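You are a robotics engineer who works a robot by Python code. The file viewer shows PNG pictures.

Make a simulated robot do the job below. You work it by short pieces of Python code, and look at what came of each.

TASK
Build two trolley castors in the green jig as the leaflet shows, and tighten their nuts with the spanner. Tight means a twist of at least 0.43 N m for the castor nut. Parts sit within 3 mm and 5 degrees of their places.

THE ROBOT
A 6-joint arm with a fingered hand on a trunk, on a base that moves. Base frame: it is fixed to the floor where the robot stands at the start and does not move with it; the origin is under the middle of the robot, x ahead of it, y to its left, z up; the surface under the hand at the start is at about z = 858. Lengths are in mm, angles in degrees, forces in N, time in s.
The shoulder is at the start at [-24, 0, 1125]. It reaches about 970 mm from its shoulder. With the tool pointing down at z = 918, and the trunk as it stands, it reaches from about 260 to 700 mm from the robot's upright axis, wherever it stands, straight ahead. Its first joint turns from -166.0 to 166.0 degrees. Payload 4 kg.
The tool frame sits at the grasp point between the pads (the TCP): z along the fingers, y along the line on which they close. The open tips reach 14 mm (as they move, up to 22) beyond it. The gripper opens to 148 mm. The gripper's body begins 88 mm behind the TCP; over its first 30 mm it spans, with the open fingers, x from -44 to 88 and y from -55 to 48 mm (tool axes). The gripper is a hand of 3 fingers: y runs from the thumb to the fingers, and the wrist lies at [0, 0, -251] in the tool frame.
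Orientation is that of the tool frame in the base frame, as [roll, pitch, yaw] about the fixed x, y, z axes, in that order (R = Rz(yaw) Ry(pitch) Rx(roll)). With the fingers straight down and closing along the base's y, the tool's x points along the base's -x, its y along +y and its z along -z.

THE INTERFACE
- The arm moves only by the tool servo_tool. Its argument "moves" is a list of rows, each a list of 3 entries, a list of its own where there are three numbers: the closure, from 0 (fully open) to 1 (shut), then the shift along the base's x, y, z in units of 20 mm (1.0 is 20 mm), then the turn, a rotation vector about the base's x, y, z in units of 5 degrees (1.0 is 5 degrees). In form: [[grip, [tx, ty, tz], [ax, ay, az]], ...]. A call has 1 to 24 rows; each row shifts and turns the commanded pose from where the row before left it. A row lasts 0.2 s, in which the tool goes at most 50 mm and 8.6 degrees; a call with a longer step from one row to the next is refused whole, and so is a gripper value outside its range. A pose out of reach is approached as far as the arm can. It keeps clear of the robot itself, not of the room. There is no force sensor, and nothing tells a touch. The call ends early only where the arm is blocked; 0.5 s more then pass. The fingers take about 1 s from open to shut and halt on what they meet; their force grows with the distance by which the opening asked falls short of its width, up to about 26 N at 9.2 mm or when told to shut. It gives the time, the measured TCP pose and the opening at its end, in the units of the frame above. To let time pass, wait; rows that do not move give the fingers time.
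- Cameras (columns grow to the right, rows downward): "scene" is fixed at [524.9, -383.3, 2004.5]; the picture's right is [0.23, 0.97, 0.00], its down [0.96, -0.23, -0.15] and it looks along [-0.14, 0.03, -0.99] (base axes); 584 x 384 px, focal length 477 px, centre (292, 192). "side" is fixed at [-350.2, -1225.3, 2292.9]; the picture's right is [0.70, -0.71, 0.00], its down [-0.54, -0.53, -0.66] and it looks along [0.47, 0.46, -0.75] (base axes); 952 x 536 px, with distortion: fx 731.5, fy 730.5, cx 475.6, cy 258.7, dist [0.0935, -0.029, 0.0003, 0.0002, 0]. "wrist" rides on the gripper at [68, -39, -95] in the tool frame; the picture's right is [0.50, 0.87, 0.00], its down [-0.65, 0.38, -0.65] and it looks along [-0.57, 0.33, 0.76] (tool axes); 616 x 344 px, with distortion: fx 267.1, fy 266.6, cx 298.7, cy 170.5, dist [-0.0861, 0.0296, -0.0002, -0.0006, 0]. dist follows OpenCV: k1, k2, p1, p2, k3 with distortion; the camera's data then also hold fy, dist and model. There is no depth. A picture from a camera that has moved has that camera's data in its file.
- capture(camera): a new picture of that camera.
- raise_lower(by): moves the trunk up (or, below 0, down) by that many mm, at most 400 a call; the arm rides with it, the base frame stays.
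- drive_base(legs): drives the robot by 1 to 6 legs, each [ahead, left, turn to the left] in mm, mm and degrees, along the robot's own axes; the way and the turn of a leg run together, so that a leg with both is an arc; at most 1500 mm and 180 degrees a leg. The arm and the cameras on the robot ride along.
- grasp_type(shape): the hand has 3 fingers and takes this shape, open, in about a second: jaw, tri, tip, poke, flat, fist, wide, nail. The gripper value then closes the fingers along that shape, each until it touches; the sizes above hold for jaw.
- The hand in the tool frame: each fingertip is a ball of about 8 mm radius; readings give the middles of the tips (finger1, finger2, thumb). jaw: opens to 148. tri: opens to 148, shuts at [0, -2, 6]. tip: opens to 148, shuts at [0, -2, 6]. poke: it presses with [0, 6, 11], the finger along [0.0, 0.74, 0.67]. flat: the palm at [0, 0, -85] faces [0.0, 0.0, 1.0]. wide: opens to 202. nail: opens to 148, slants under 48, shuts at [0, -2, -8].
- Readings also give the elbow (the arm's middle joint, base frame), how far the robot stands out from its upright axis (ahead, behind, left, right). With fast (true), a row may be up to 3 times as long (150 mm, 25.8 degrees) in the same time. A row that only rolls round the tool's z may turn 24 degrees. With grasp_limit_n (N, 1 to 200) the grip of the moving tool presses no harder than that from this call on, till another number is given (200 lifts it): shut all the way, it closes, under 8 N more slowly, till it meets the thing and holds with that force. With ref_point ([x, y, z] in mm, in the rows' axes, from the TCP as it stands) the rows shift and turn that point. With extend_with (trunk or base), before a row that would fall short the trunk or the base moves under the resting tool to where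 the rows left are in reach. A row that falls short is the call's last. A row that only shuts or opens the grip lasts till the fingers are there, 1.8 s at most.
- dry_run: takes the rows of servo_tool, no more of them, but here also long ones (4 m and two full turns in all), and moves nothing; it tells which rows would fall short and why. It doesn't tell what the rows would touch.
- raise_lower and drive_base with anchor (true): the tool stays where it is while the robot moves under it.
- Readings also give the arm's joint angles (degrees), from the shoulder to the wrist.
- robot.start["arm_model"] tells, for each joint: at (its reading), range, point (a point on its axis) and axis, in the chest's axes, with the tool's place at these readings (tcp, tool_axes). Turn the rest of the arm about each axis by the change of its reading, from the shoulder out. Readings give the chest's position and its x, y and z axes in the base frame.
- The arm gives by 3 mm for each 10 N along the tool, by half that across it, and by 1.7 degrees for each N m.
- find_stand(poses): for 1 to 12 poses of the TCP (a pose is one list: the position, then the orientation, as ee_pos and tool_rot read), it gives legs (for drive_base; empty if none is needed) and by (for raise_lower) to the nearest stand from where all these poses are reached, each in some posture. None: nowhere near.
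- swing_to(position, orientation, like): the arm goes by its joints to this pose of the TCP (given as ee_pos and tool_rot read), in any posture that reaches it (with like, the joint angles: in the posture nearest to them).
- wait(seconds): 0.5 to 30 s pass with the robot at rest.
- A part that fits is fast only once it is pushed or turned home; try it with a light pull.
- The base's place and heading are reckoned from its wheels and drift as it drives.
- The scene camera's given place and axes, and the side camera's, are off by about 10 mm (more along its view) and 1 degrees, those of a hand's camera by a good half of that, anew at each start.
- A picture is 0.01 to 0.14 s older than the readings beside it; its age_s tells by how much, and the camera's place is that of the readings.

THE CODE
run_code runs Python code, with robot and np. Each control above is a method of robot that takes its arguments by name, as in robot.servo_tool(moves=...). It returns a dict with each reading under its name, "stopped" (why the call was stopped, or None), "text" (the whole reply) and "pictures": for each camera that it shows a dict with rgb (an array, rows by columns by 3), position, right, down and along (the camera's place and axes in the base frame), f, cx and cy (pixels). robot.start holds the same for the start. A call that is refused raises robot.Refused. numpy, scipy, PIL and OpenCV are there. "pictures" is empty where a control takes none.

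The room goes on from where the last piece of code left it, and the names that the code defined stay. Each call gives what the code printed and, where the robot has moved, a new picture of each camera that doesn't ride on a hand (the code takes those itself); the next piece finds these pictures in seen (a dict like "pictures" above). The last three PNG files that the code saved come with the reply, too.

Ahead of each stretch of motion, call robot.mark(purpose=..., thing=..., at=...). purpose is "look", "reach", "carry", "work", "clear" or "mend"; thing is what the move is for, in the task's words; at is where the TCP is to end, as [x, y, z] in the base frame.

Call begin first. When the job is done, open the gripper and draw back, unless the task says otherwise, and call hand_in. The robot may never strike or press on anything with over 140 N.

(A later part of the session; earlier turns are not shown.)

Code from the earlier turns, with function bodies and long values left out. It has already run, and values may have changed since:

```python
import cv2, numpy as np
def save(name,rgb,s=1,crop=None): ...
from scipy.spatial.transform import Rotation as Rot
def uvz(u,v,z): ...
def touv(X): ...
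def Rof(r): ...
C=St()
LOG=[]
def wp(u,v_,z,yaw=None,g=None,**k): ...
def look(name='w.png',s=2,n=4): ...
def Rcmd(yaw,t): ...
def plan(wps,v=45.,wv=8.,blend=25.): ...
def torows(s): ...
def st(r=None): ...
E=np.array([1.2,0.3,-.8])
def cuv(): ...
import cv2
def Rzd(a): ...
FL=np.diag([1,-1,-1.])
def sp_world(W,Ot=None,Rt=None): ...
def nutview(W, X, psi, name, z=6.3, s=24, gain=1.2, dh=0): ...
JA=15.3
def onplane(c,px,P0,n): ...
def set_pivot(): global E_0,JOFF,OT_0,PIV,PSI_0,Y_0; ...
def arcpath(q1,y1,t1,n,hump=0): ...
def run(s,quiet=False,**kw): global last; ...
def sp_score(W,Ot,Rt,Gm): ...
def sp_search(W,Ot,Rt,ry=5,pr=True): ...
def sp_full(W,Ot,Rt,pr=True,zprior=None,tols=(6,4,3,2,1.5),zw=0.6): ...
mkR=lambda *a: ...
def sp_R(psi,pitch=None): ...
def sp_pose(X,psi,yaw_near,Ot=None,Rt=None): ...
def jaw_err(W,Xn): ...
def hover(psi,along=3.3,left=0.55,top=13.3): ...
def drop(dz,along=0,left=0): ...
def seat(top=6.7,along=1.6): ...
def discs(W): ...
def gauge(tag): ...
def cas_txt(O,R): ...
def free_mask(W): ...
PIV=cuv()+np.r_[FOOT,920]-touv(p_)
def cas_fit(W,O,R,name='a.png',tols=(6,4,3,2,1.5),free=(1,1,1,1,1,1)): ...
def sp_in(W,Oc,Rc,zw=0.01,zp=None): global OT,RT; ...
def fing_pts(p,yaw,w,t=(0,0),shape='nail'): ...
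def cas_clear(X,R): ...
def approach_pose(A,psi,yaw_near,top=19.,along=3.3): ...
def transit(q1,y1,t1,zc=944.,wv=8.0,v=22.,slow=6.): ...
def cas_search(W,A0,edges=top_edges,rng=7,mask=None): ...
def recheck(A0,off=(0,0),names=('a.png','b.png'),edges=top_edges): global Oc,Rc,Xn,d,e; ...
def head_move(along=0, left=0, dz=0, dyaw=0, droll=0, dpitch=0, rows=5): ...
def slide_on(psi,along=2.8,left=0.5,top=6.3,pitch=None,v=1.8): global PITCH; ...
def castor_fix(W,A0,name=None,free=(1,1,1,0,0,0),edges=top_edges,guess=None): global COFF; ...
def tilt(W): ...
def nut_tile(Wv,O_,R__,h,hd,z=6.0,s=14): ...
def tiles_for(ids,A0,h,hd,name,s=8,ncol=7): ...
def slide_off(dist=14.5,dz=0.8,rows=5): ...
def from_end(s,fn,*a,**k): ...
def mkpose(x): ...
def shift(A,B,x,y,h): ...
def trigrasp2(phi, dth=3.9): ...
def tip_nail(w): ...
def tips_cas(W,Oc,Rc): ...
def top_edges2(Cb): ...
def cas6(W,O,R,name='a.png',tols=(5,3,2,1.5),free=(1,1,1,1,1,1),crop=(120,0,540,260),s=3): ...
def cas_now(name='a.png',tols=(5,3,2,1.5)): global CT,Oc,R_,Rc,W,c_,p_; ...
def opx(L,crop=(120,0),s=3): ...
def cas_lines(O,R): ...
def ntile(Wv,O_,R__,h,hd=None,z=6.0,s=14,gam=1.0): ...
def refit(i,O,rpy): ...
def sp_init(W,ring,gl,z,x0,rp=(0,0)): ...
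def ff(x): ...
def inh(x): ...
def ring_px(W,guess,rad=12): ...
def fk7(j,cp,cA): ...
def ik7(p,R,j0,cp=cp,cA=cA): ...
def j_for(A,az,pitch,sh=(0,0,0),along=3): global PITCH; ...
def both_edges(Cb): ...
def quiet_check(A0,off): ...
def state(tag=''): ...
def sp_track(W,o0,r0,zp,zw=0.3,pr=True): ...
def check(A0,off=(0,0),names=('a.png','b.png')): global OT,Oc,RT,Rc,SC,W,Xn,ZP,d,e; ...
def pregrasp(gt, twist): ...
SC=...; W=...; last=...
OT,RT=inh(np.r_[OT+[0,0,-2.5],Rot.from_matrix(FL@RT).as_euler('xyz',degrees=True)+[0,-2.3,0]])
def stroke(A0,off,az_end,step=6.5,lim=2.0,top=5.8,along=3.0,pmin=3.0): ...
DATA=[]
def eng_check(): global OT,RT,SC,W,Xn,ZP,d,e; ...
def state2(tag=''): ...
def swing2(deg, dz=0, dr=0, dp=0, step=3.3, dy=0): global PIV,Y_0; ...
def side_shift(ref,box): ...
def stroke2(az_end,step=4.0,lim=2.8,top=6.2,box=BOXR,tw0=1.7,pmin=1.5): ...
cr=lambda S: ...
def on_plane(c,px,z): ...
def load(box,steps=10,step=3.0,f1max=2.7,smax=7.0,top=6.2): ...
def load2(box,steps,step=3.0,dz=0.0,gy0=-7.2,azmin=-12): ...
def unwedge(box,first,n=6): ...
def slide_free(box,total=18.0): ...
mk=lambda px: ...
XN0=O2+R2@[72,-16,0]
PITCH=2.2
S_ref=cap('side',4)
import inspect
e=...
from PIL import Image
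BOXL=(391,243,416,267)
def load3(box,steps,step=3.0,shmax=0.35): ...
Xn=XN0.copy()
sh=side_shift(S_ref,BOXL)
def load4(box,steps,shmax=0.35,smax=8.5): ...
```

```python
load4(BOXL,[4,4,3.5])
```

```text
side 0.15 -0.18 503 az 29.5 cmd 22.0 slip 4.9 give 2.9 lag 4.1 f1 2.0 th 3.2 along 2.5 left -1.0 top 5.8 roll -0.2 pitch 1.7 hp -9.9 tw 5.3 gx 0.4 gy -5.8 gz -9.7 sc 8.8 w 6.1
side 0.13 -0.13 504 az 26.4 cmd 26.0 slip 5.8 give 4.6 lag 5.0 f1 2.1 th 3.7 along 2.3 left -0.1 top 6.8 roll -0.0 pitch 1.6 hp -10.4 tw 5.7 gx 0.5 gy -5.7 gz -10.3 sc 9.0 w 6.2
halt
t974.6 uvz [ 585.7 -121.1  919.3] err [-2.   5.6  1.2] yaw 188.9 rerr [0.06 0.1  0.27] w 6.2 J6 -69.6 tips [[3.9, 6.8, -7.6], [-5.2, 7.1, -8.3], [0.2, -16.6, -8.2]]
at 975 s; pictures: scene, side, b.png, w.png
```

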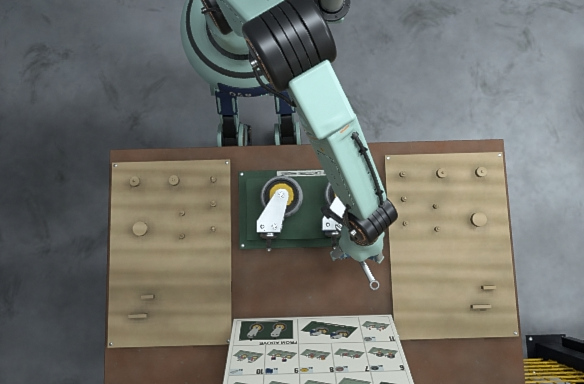

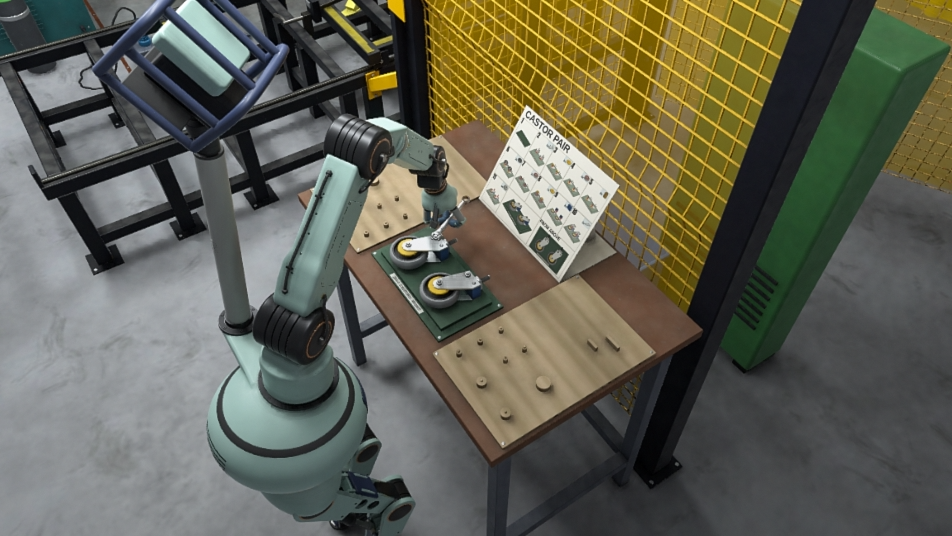

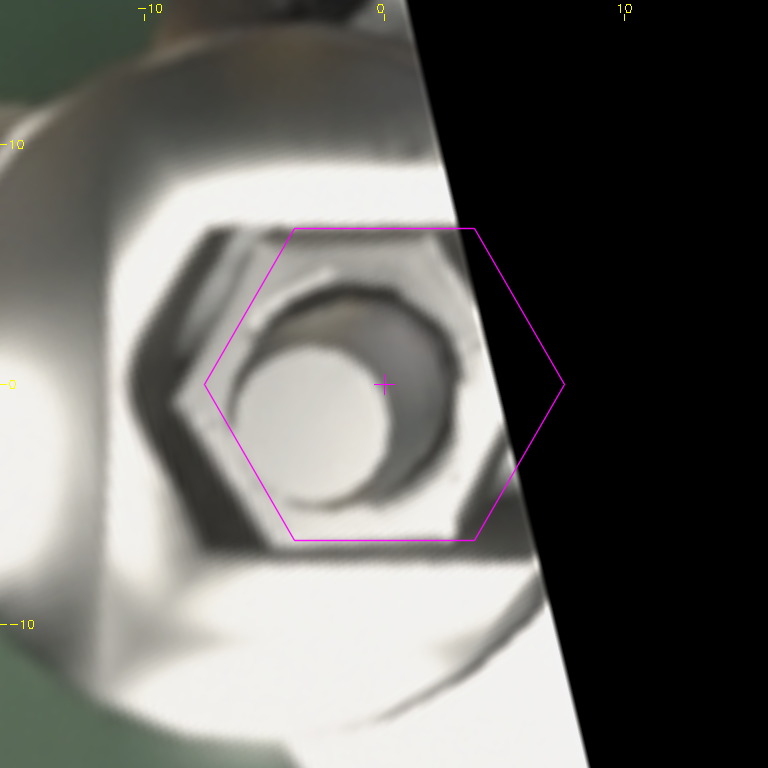

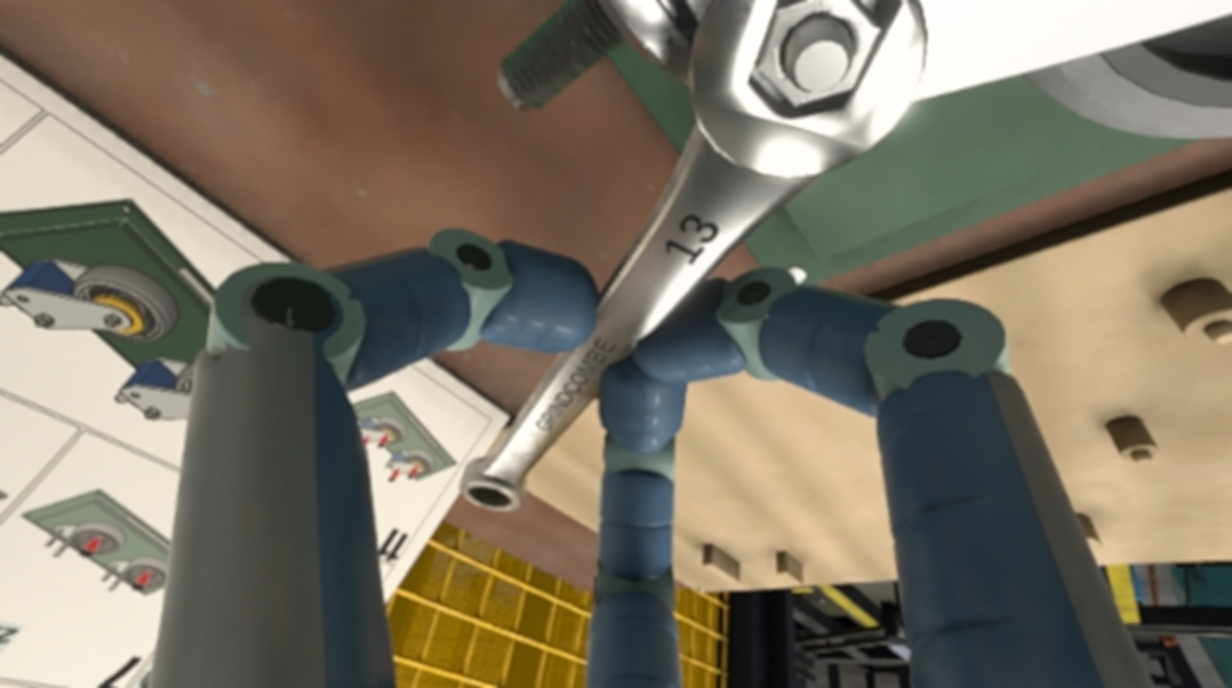

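```python
robot.mark(purpose="clear",thing="left castor's block nut",at=list(uvz(*(PIV+Rzd(9)@(cuv()-PIV)))))
az0=DATA[-1]['az']
for k in range(6):
    swing2(-7.0 if k==0 else -1.3,step=1.8); eng_check(); sh=side_shift(S_ref,BOXL); row=state2('side %.2f %.2f'%tuple(sh))
    if row['az']-az0>2.1 and row['f1']<0.5: break
nutview(W,Xn,e[2],'b.png',gain=0.95); save('w.png',W['rgb'],2); st()
```

```text
side 0.11 -0.17 505 az 27.8 cmd 19.0 slip 0.2 give -0.1 lag -0.5 f1 0.4 th 1.8 along 2.9 left 0.6 top 4.9 roll 0.5 pitch 2.2 hp -9.9 tw 0.2 gx 0.2 gy -6.5 gz -9.5 sc 8.5 w 6.3
side 0.09 -0.19 506 az 29.0 cmd 17.7 slip 0.0 give -2.0 lag -0.4 f1 -0.1 th 1.1 along 2.2 left -1.5 top 5.3 roll 0.8 pitch 2.1 hp -9.9 tw 0.0 gx 0.1 gy -6.8 gz -9.5 sc 8.4 w 6.2
t976.2 uvz [ 583.9 -118.2  920.1] err [1.4 0.2 2. ] yaw 197.2 rerr [0.21 0.2  0.11] w 6.2 J6 -80.8 tips [[3.9, 5.2, -7.6], [-5.2, 4.6, -8.2], [-0.2, -19.5, -6.9]]
at 976 s; pictures: scene, side, b.png, w.png
```

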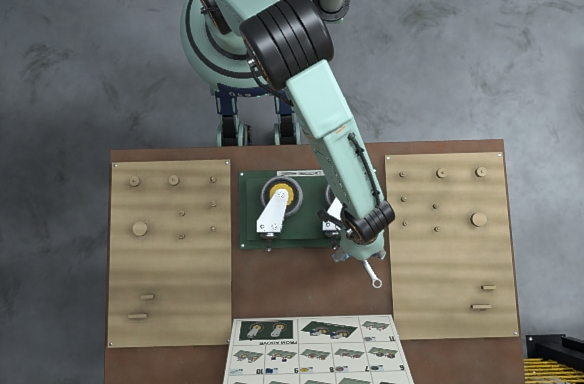

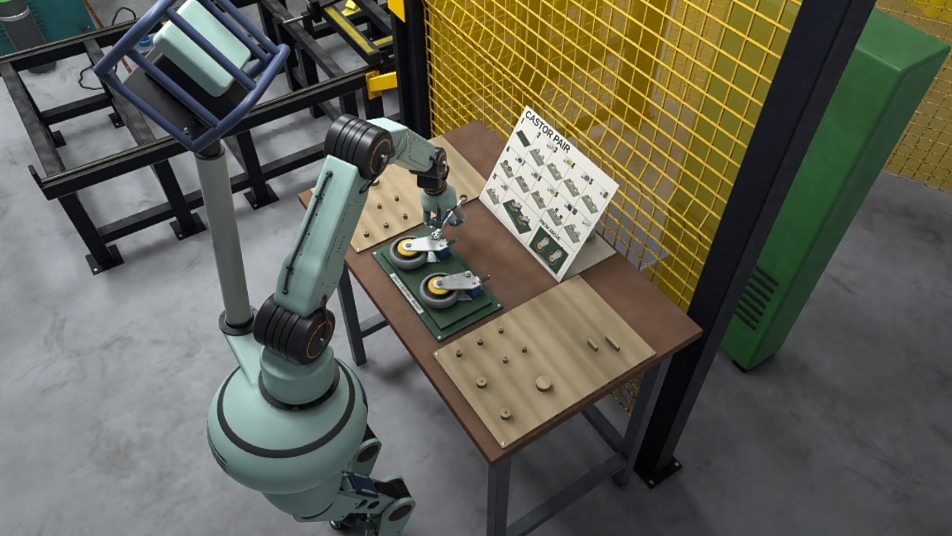

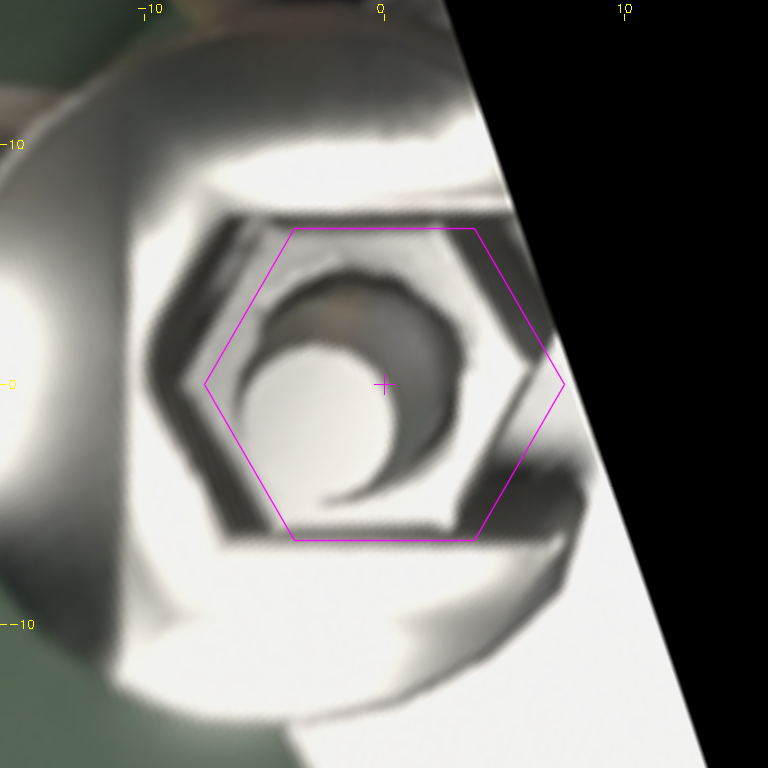

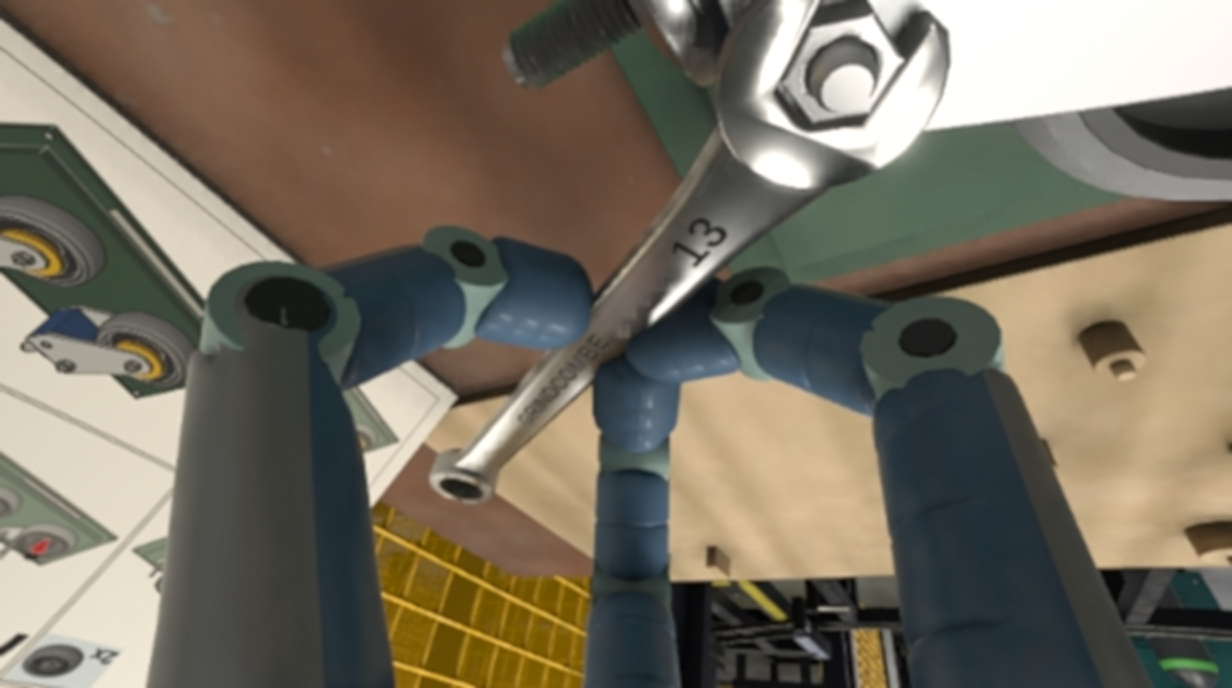

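```python
q0=cuv(); dd=Rzd(e[2]+JA)@np.array([-1,0,0.])
robot.mark(purpose="clear",thing="spanner",at=list(uvz(*(q0+17*dd))))
row=slide_free(BOXL,total=17.0)
```

```text
side 0.11 -0.17 507 az 29.4 cmd 17.7 slip 0.4 give 0.4 lag -0.5 f1 0.1 th 1.1 along 7.4 left 0.4 top 6.3 roll 0.7 pitch 1.5 hp -10.5 tw 0.5 gx 0.1 gy -6.8 gz -9.4 sc 8.4 w 6.2
side 0.12 -0.15 508 az 30.4 cmd 17.7 slip 1.5 give -1.1 lag -0.4 f1 0.1 th 1.0 along 19.1 left -2.7 top 7.2 roll 0.9 pitch 1.2 hp -10.6 tw 1.6 gx 0.0 gy -6.9 gz -9.4 sc 8.3 w 6.2
t977.8 uvz [ 595.3 -105.   920. ] err [0.7 1.5 1.4] yaw 197.2 rerr [0.17 0.29 0.11] w 6.2 J6 -81.0 tips [[3.9, 5.2, -7.6], [-5.2, 4.6, -8.2], [-0.2, -19.5, -6.9]]
at 978 s; pictures: scene, side, w.png
```

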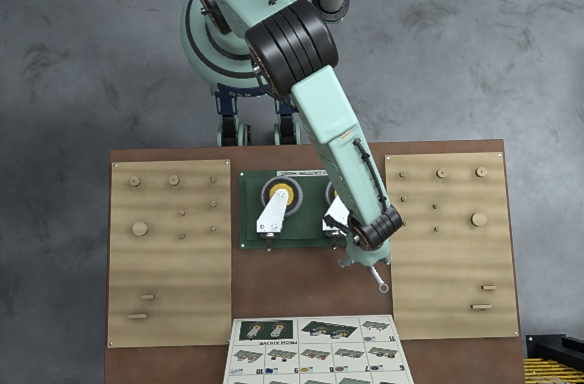

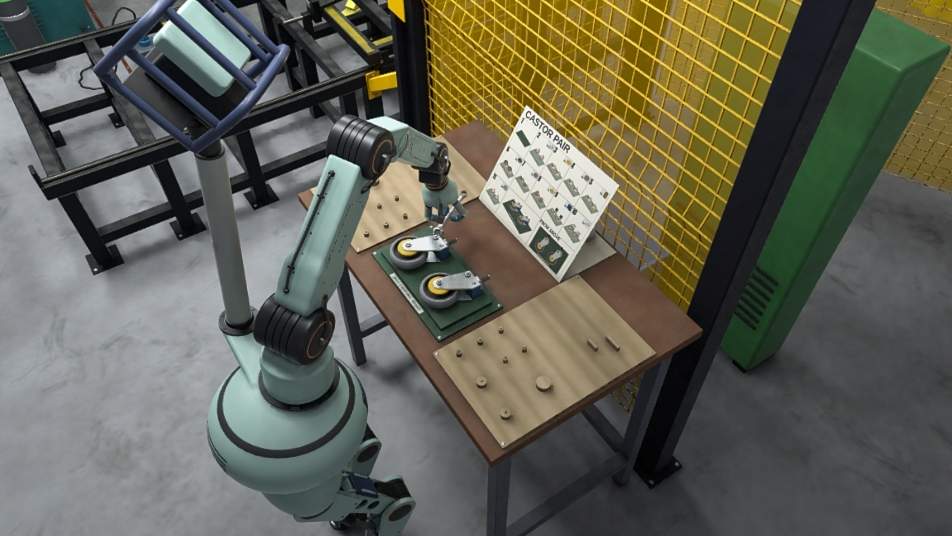

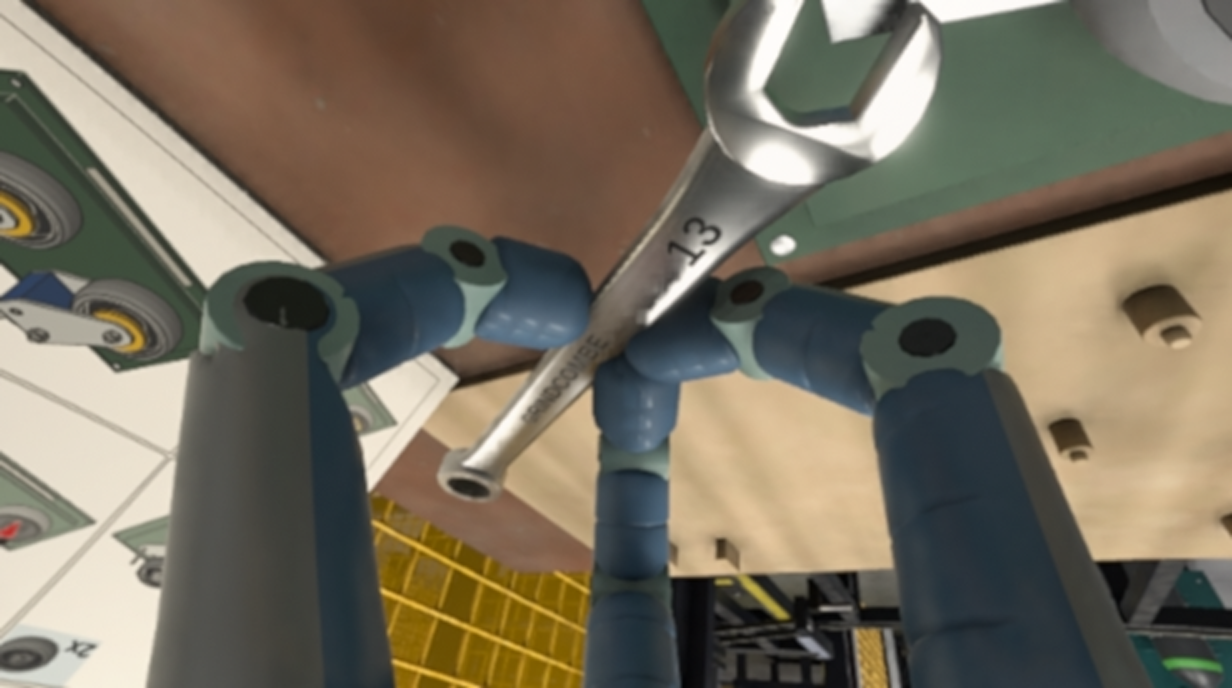

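```python
print(C.yaw,C.t,C.g if hasattr(C,'g') else None,PITCH)
S0=robot.start['pictures']['scene']
Image.fromarray(cv2.resize(np.ascontiguousarray(S0['rgb'][150:350,200:420]).astype(np.uint8),None,fx=4,fy=4,interpolation=cv2.INTER_CUBIC)).save('s.png')
```

```text
197.24654977570617 [  3.59524762 -12.15911594] 1.0 2.2
at 978 s; pictures: s.png
```

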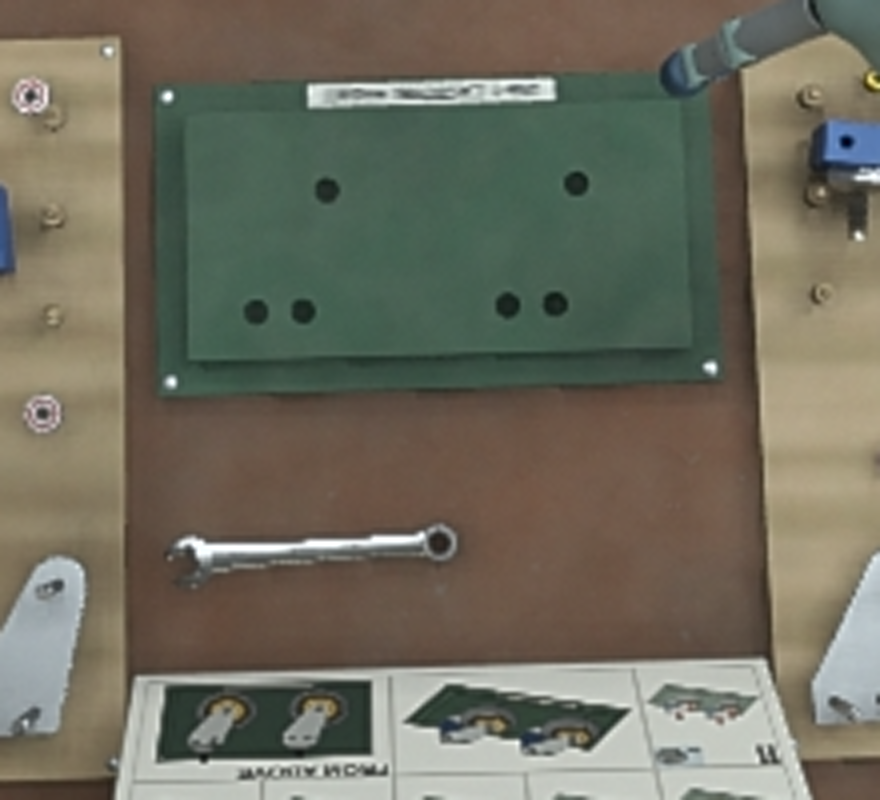

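```python
seenrows={}
for p,y,g,r in LOG:
    if r['time']>600 and g<1.0:
        ft=np.array(r['fingertips']); 
        print('t %.0f g %.3f w %s'%(r['time'],g,r['width']),ft.round(1).tolist(),touv(r['ee_pos']).round(0), 'tilt',np.round(np.degrees(np.arccos(-Rof(r).as_matrix()[2,2])),1))
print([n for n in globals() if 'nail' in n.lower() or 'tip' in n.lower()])
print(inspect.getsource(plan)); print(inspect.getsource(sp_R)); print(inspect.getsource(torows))
```

```text
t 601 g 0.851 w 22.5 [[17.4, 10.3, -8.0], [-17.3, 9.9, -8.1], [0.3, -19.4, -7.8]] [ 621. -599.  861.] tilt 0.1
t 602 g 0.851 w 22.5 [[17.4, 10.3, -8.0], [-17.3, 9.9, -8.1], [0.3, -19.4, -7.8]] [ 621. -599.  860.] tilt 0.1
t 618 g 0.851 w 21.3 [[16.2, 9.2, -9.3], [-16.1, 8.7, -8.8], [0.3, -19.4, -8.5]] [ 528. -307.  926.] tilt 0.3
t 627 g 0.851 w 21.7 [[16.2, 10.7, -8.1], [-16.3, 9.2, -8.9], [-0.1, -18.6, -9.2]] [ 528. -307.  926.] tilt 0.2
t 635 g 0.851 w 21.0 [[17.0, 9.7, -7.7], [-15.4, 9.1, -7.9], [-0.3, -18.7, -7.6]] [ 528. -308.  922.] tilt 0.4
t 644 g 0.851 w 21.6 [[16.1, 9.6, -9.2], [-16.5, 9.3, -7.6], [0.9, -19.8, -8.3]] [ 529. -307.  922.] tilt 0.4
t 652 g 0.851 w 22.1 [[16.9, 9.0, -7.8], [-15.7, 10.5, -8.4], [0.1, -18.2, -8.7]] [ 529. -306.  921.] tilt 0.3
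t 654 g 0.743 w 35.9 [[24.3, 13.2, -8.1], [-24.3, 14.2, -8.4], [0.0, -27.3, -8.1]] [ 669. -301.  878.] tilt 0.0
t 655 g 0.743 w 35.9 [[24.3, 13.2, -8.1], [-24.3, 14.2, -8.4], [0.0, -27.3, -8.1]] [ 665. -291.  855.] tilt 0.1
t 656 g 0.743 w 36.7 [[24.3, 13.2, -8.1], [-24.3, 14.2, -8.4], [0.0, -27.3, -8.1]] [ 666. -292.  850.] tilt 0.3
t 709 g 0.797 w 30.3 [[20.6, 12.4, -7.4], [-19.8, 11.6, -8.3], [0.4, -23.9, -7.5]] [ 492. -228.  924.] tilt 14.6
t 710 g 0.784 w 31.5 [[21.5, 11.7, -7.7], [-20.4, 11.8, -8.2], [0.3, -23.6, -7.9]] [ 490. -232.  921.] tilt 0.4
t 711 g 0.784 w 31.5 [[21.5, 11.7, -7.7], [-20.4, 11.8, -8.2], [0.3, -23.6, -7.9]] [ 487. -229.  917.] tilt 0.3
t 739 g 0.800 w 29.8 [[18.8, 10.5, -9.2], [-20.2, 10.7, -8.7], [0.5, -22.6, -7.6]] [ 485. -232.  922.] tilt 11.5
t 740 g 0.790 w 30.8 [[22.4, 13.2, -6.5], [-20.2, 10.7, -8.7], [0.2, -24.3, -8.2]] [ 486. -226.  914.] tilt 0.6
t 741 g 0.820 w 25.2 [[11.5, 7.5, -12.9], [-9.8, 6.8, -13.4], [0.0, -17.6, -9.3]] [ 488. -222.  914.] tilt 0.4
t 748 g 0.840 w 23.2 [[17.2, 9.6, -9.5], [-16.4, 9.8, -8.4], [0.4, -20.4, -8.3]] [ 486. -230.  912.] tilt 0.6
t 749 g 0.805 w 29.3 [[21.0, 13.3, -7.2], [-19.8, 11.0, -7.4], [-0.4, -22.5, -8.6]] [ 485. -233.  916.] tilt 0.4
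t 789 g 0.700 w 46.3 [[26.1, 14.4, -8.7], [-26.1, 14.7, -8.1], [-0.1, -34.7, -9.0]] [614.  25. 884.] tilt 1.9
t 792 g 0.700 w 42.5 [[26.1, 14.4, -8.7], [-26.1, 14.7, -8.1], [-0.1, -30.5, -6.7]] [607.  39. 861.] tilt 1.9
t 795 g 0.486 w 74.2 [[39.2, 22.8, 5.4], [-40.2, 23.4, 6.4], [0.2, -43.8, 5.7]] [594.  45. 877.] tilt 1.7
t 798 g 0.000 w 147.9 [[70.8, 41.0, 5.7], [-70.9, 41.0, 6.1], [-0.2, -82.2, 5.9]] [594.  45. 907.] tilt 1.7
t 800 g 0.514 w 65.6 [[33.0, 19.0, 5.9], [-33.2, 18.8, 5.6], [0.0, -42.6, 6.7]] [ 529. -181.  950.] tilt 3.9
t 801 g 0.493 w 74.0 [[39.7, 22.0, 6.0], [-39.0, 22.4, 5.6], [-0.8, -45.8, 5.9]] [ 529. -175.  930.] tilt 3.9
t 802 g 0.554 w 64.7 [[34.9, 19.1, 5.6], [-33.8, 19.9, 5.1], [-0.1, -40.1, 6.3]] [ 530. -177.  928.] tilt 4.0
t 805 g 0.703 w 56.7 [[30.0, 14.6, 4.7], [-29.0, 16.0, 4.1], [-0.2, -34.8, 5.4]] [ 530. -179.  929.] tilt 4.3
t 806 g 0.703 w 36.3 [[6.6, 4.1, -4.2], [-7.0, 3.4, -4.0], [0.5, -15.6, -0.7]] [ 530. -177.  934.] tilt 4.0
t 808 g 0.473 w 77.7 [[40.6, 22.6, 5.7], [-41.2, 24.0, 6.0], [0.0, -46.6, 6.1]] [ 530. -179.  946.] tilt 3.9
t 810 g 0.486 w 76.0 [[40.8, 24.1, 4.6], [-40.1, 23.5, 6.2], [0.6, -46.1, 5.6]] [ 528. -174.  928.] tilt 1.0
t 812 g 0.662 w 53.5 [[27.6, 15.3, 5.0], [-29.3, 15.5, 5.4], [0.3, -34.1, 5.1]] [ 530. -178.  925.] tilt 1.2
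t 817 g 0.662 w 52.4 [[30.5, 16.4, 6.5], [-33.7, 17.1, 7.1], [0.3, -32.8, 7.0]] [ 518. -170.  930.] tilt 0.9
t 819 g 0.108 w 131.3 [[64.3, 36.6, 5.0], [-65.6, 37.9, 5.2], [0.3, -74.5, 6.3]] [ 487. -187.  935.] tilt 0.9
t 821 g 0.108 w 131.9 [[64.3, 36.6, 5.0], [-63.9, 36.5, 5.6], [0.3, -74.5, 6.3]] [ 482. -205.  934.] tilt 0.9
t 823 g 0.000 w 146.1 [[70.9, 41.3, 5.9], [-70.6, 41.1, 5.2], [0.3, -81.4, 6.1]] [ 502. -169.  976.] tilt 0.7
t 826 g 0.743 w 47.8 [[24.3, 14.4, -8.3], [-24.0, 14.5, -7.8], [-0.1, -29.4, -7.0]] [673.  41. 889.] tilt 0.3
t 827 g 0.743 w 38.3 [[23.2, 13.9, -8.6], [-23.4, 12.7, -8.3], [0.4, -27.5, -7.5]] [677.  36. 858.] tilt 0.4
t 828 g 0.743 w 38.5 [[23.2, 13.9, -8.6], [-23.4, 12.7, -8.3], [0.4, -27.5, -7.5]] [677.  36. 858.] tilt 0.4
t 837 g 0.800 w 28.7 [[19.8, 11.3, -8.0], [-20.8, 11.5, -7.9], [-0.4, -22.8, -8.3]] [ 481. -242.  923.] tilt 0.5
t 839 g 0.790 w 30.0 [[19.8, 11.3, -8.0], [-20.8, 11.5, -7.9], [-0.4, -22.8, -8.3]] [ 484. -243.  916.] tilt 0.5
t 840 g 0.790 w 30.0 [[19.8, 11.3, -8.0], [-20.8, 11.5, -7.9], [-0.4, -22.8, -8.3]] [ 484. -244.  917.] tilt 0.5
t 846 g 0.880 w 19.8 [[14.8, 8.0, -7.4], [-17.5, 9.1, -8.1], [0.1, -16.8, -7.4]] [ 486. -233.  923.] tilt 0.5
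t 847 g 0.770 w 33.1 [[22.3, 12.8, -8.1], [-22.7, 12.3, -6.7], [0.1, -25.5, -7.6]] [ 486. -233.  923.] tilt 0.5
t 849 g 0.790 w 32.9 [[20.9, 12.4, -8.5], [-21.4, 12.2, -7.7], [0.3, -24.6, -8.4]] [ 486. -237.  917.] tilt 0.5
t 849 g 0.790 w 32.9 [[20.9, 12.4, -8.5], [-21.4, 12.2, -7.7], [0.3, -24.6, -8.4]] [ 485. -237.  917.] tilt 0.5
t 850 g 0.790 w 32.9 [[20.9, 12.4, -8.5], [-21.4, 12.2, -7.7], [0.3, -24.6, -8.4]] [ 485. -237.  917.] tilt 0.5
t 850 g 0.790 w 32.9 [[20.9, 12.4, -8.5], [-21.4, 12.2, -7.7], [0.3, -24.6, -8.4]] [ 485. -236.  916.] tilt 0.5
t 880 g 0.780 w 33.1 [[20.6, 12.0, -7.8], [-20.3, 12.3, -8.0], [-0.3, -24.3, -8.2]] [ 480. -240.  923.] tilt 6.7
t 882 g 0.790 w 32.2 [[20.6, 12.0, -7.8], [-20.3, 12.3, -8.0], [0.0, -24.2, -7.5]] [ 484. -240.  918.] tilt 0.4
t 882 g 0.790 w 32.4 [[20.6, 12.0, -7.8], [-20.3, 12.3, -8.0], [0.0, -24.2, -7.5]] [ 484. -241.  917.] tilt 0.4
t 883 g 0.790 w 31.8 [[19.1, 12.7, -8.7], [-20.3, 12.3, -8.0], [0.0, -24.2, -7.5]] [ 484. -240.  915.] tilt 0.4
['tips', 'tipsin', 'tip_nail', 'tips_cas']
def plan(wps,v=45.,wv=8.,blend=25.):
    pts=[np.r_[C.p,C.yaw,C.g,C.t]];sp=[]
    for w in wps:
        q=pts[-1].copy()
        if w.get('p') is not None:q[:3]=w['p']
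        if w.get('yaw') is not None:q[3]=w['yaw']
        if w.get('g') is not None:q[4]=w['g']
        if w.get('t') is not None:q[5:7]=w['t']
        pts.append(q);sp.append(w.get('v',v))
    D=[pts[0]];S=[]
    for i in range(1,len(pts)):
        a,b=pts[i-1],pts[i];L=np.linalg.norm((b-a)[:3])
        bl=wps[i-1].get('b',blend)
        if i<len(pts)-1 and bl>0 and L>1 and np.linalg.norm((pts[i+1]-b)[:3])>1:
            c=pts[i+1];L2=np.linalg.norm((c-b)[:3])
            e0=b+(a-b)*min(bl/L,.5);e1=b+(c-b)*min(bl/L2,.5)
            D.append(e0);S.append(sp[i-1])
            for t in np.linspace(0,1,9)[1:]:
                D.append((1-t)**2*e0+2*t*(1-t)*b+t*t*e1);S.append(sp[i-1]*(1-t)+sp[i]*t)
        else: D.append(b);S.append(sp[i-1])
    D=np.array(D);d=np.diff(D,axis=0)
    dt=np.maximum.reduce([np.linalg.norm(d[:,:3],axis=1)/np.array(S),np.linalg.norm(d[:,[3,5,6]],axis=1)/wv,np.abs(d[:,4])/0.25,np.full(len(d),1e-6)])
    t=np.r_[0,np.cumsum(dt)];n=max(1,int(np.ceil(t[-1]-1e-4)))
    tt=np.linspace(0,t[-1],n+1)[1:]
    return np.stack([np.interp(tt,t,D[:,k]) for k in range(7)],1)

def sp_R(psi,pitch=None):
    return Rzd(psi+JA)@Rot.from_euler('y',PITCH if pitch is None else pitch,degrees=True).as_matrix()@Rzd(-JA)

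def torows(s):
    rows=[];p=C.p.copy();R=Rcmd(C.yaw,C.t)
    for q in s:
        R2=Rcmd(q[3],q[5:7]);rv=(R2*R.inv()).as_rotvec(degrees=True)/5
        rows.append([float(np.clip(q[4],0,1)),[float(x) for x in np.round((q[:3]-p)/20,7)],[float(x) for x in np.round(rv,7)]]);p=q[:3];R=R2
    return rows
at 978 s; pictures: none, as the robot has not moved
```

```python
keep=PITCH
for psi in (250,258,264,269):
    for pit in (-3.5,):
        PITCH=pit
        c0=np.array([664.5,-303.0]); X=np.r_[c0+74*np.array([np.cos(np.radians(psi)),np.sin(np.radians(psi))]),865.]
        q,y,t=sp_pose(X,psi,250.)
        s=plan([wp(*(cuv()+[8,6,10])),wp(640,-200,935,230.),wp(*q,y,1.0,t=t)],v=30,wv=8)
        tx=robot.dry_run(moves=torows(s))['text']
        print(psi,pit,q.round(1),round(y,1),t.round(1),len(s),tx[:300])
PITCH=keep
print(last['joint angles'])
```

```text
250 -3.5 [ 654.  -310.6  852.2] 237.0 [ 5.7 -5.5] 9 every row is in reach
fingertips at the last pose, as now bent (base frame): [[570.0, -437.0, 860.0], [575.0, -430.0, 861.0], [593.0, -447.0, 861.0]]
258 -3.5 [ 655.2 -312.   852.2] 245.0 [ 6.4 -4.7] 9 every row is in reach
fingertips at the last pose, as now bent (base frame): [[571.0, -439.0, 860.0], [575.0, -431.0, 862.0], [595.0, -446.0, 861.0]]
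264 -3.5 [ 656.2 -312.9  852.2] 251.0 [ 6.9 -4. ] 9 would fall short: row 9 (row 9: joint 6 at its end (1 is at the shoulder); short by 11.0 mm and 2.0 degrees; the last pose is in reach with the trunk moved by -150.0 mm; with extend_with the robot looks for a place from which the rows are in reach)
fingertips at the last pose, as now bent (base fram
269 -3.5 [ 657.1 -313.6  852.2] 256.0 [ 7.2 -3.4] 9 would fall short: row 9 (row 9: joint 6 at its end (1 is at the shoulder); short by 29.0 mm and 6.0 degrees; no clear posture reaches the last pose from here; it does with the base 100.0 mm ahead and 0.0 to the left; it does with the tool turned by [-4.0, -14.0, -2.0] degrees about the base axes; wi
[-29.5, 32.1, 0.0, 98.6, -11.9, 31.1, -81.0]
at 978 s; pictures: scene, side
```

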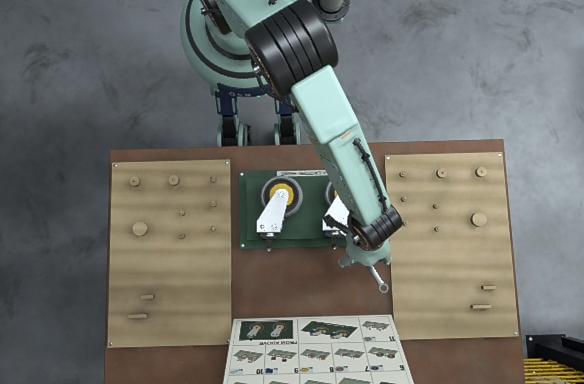

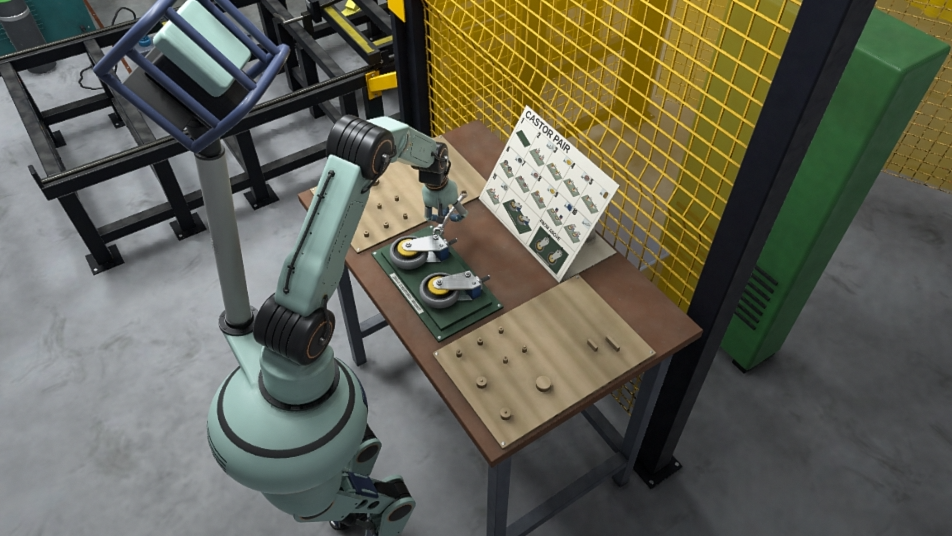

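```python
keep=PITCH; PITCH=-3.3; psi=258.
c0=np.array([674.,-299.0]); X=np.r_[c0+74*np.array([np.cos(np.radians(psi)),np.sin(np.radians(psi))]),865.]
qS,yS,tS=sp_pose(X,psi,250.); PITCH=keep
q0=cuv()
robot.mark(purpose="carry",thing="spanner",at=list(uvz(*qS)))
s=plan([wp(*(q0+[9,5,8]),v=9,b=5),wp(650,-175,934,218.,v=30,t=C.t*0.6+tS*0.4,b=35),wp(qS[0],qS[1]+18,895,yS-2,v=32,t=tS,b=22),wp(qS[0],qS[1],qS[2]+9,yS,1.0,v=14,t=tS)],v=30,wv=8)
for r in s:
    Rh=Rcmd(r[3],r[5:7]).as_matrix(); O=r[:3]+Rh@OT; Rg=O+Rh@RT@[-148,0,0]
    print(touv(r[:3]).round(0),round(r[3]),'head',touv(O).round(0),'ring',touv(Rg).round(0))
print(robot.dry_run(moves=torows(s))['text'][:200])
```

```text
[ 601. -103.  924.] 197 head [ 549. -142.  931.] ring [677. -67. 935.]
[ 615. -120.  928.] 202 head [ 567. -163.  936.] ring [688. -77. 939.]
[ 630. -143.  931.] 209 head [ 587. -192.  940.] ring [697. -92. 940.]
[ 644. -169.  931.] 216 head [ 607. -222.  941.] ring [ 704. -110.  939.]
[ 652. -197.  926.] 223 head [ 622. -253.  937.] ring [ 706. -131.  933.]
[ 656. -225.  917.] 229 head [ 633. -284.  929.] ring [ 703. -154.  923.]
[ 660. -253.  907.] 235 head [ 643. -315.  920.] ring [ 698. -178.  913.]
[ 663. -280.  897.] 241 head [ 653. -343.  910.] ring [ 694. -201.  902.]
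[ 665. -295.  885.] 243 head [ 657. -358.  897.] ring [ 691. -214.  889.]
[ 665. -302.  873.] 244 head [ 658. -365.  886.] ring [ 690. -221.  877.]
[ 665. -308.  861.] 245 head [ 659. -371.  874.] ring [ 689. -227.  866.]
every row is in reach
fingertips at the last pose, as now bent (base frame): [[582.0, -437.0, 870.0], [585.0, -429.0, 871.0], [605.0, -444.0, 871.0]]
at 978 s; pictures: scene, side
```

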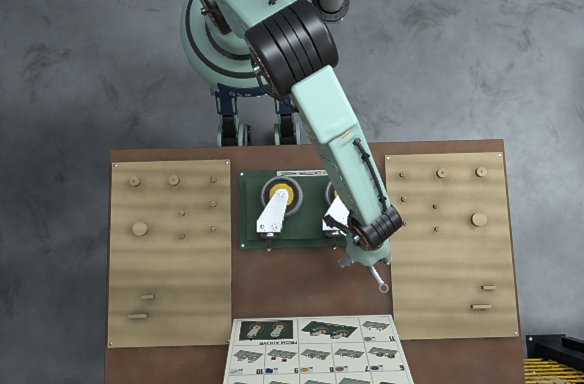

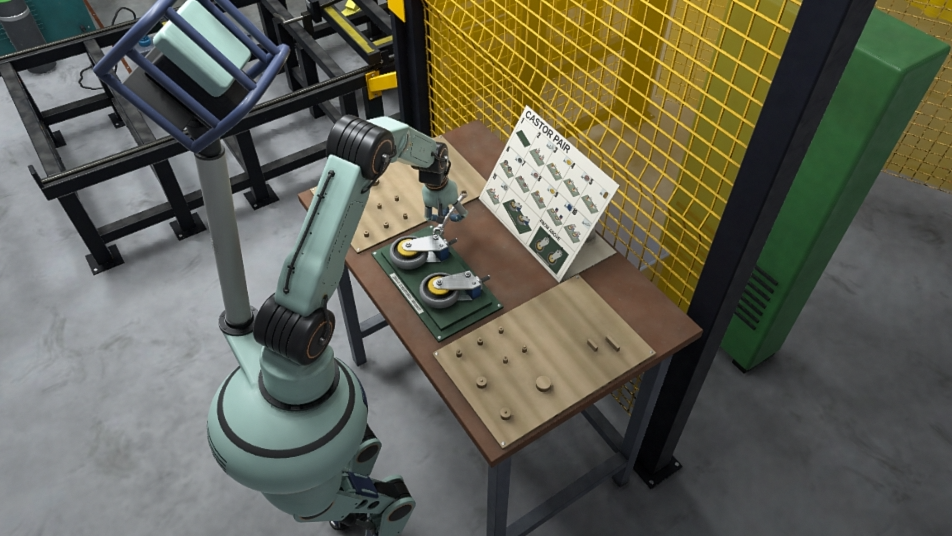

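```python
run(s)
eng_check(); O,R=sp_world(W); ee=Rot.from_matrix(FL@RT).as_euler('xyz',degrees=True)
print('head',touv(O).round(1),'ring',touv(O+R@[-148,0,0]).round(1),'e',e.round(1),'in hand',ee.round(1),(OT+RT@[-62,-0.9,0.5]).round(1),SC,'true',(cuv()+E).round(1))
save('w.png',W['rgb'],2)
```

```text
t980.5 uvz [ 665.1 -307.1  861.9] err [0.4 0.8 0.5] yaw 245.0 rerr [-0.19  0.49 -0.04] w 6.2 J6 -170.0 tips [[3.9, 5.2, -7.6], [-5.2, 4.6, -8.2], [-0.2, -19.5, -6.9]]
head [ 659.3 -369.7  875.2] ring [ 690.3 -225.3  865.8] e [  -1.9   -3.2 -102.1] in hand [ -3.9 -10.7   1.7] [-0.  -7.  -9.4] 0.8203844905989671 true [ 665.3 -306.3  862.1]
at 980 s; pictures: scene, side, w.png
```

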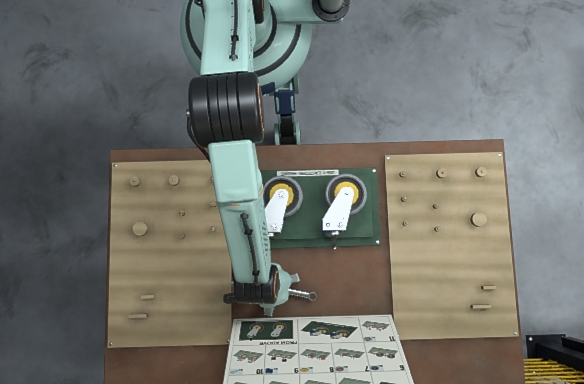

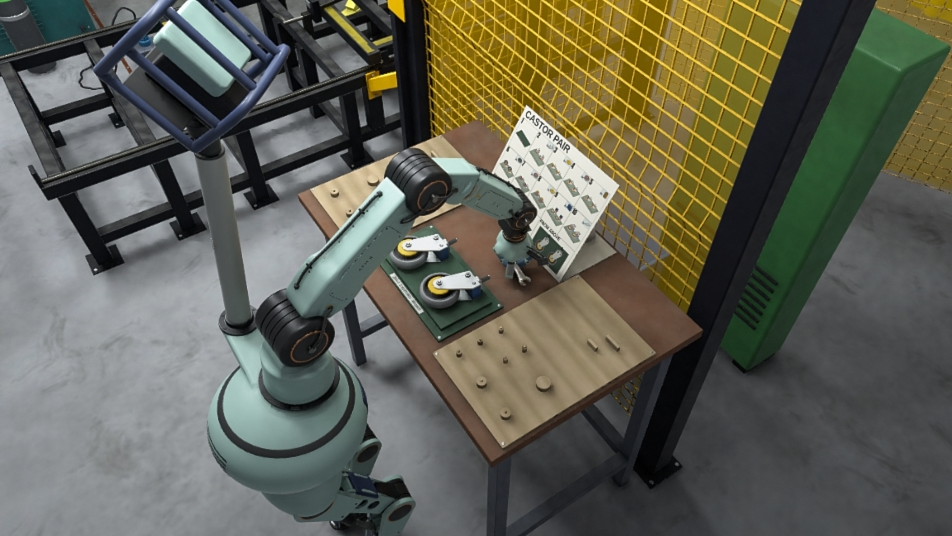

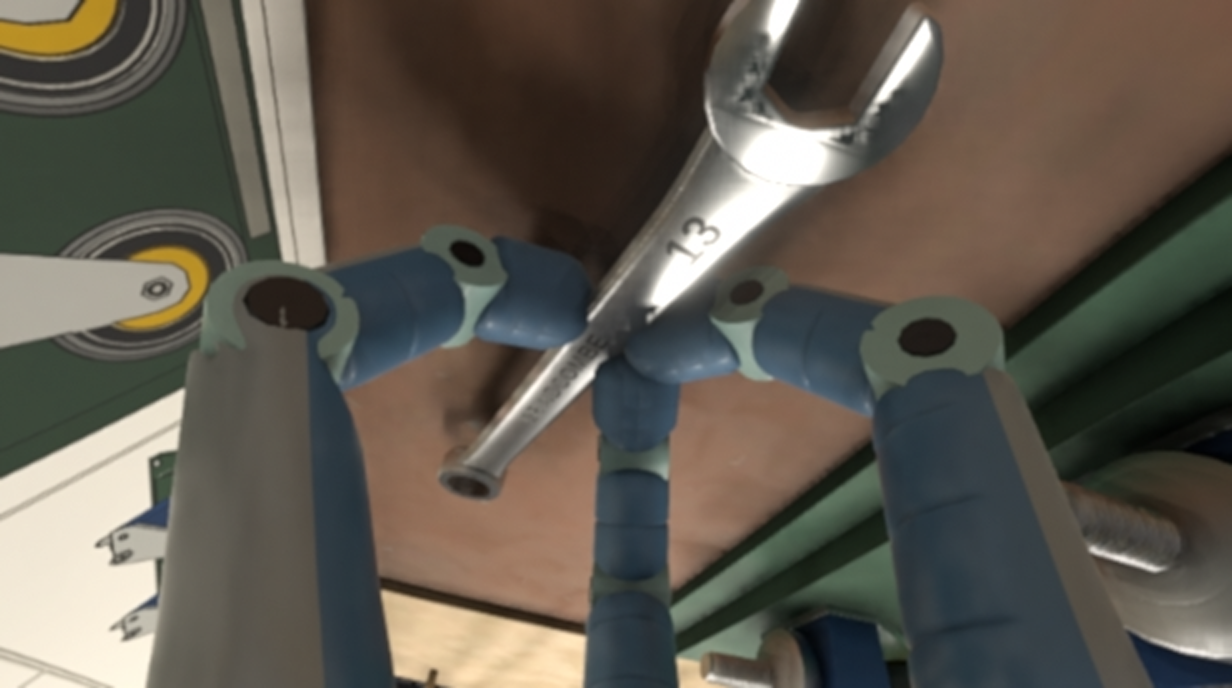

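```python
q0=cuv(); q1=q0+[0,0,-10.2]
s=[np.r_[uvz(*(q0+[0,0,-dz])),C.yaw,1.0,C.t] for dz in (4.5,8.0,10.2,10.2)]
run(np.array(s),quiet=True)
robot.mark(purpose="clear",thing="spanner",at=list(uvz(*q1)))
run(np.array([np.r_[uvz(*q1),C.yaw,g,C.t] for g in (0.92,0.86,0.79,0.72)]))
W=look('w.png')
```

```text
t984.0 uvz [ 664.2 -306.6  852.7] err [-0.5  1.4  1.5] yaw 245.0 rerr [-0.31  0.41 -0.05] w 40.7 J6 -170.0 tips [[24.7, 14.6, -7.6], [-25.0, 14.6, -7.5], [0.0, -29.1, -8.1]]
view 510
at 984 s; pictures: scene, side, w.png
```

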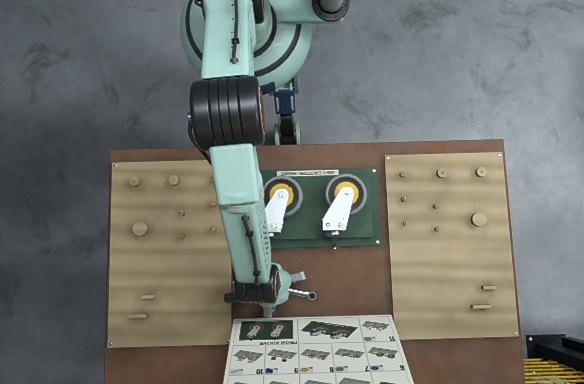

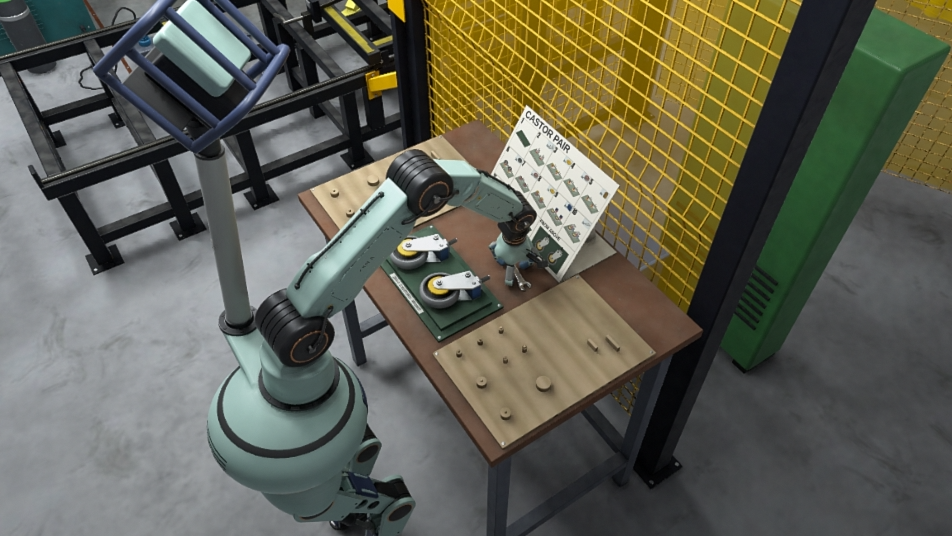

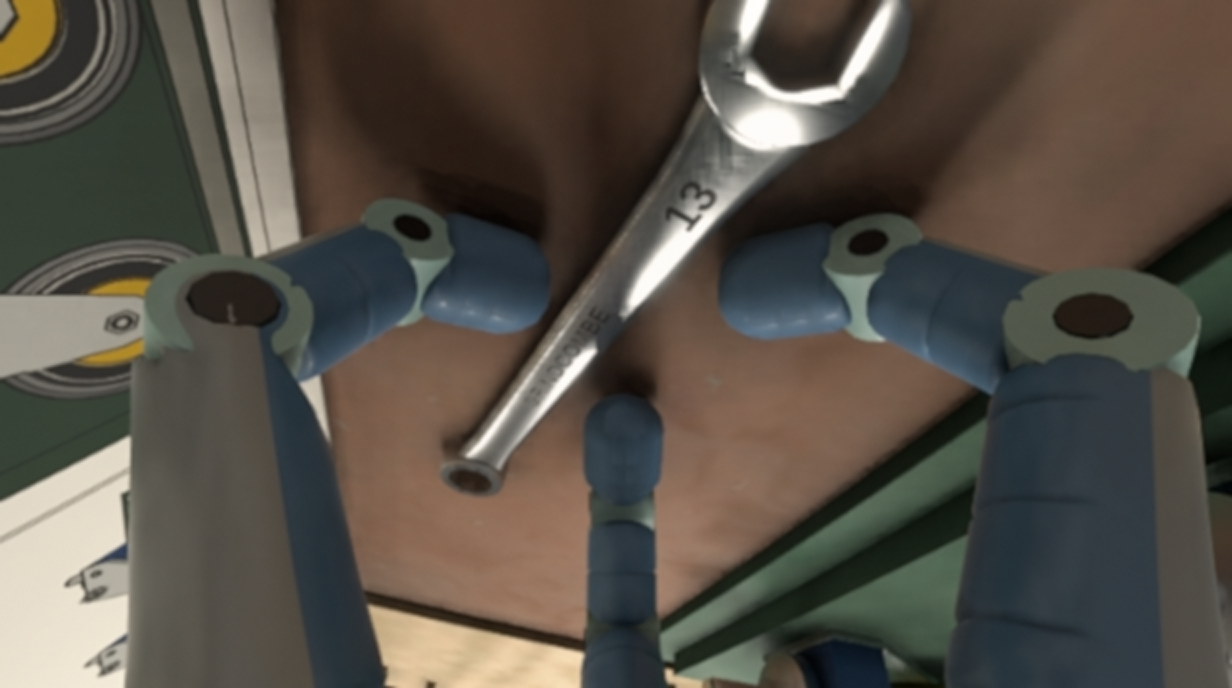

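```python
q0=cuv(); qE=np.array([585.,-425.,1020.])
robot.mark(purpose="clear",thing="spanner",at=list(uvz(*qE)))
s=plan([wp(*(q0+[1.5,-0.5,14]),v=7,b=4),wp(q0[0]-4,q0[1]-8,945,243.,0.70,v=32,t=C.t*0.4,b=30),wp(*qE,235.,0.0,v=36,t=np.zeros(2))],v=30,wv=8)
print(len(s)); run(s)
W=look('w.png')
```

```text
9
t986.4 uvz [ 584.7 -422.5 1018.4] err [-0.3  2.5 -1.6] yaw 235.0 rerr [-0.24  0.21  0.2 ] w 139.9 J6 -163.0 tips [[70.9, 41.6, 6.2], [-69.8, 40.1, 6.2], [0.1, -79.7, 7.1]]
view 511
at 986 s; pictures: scene, side, w.png
```

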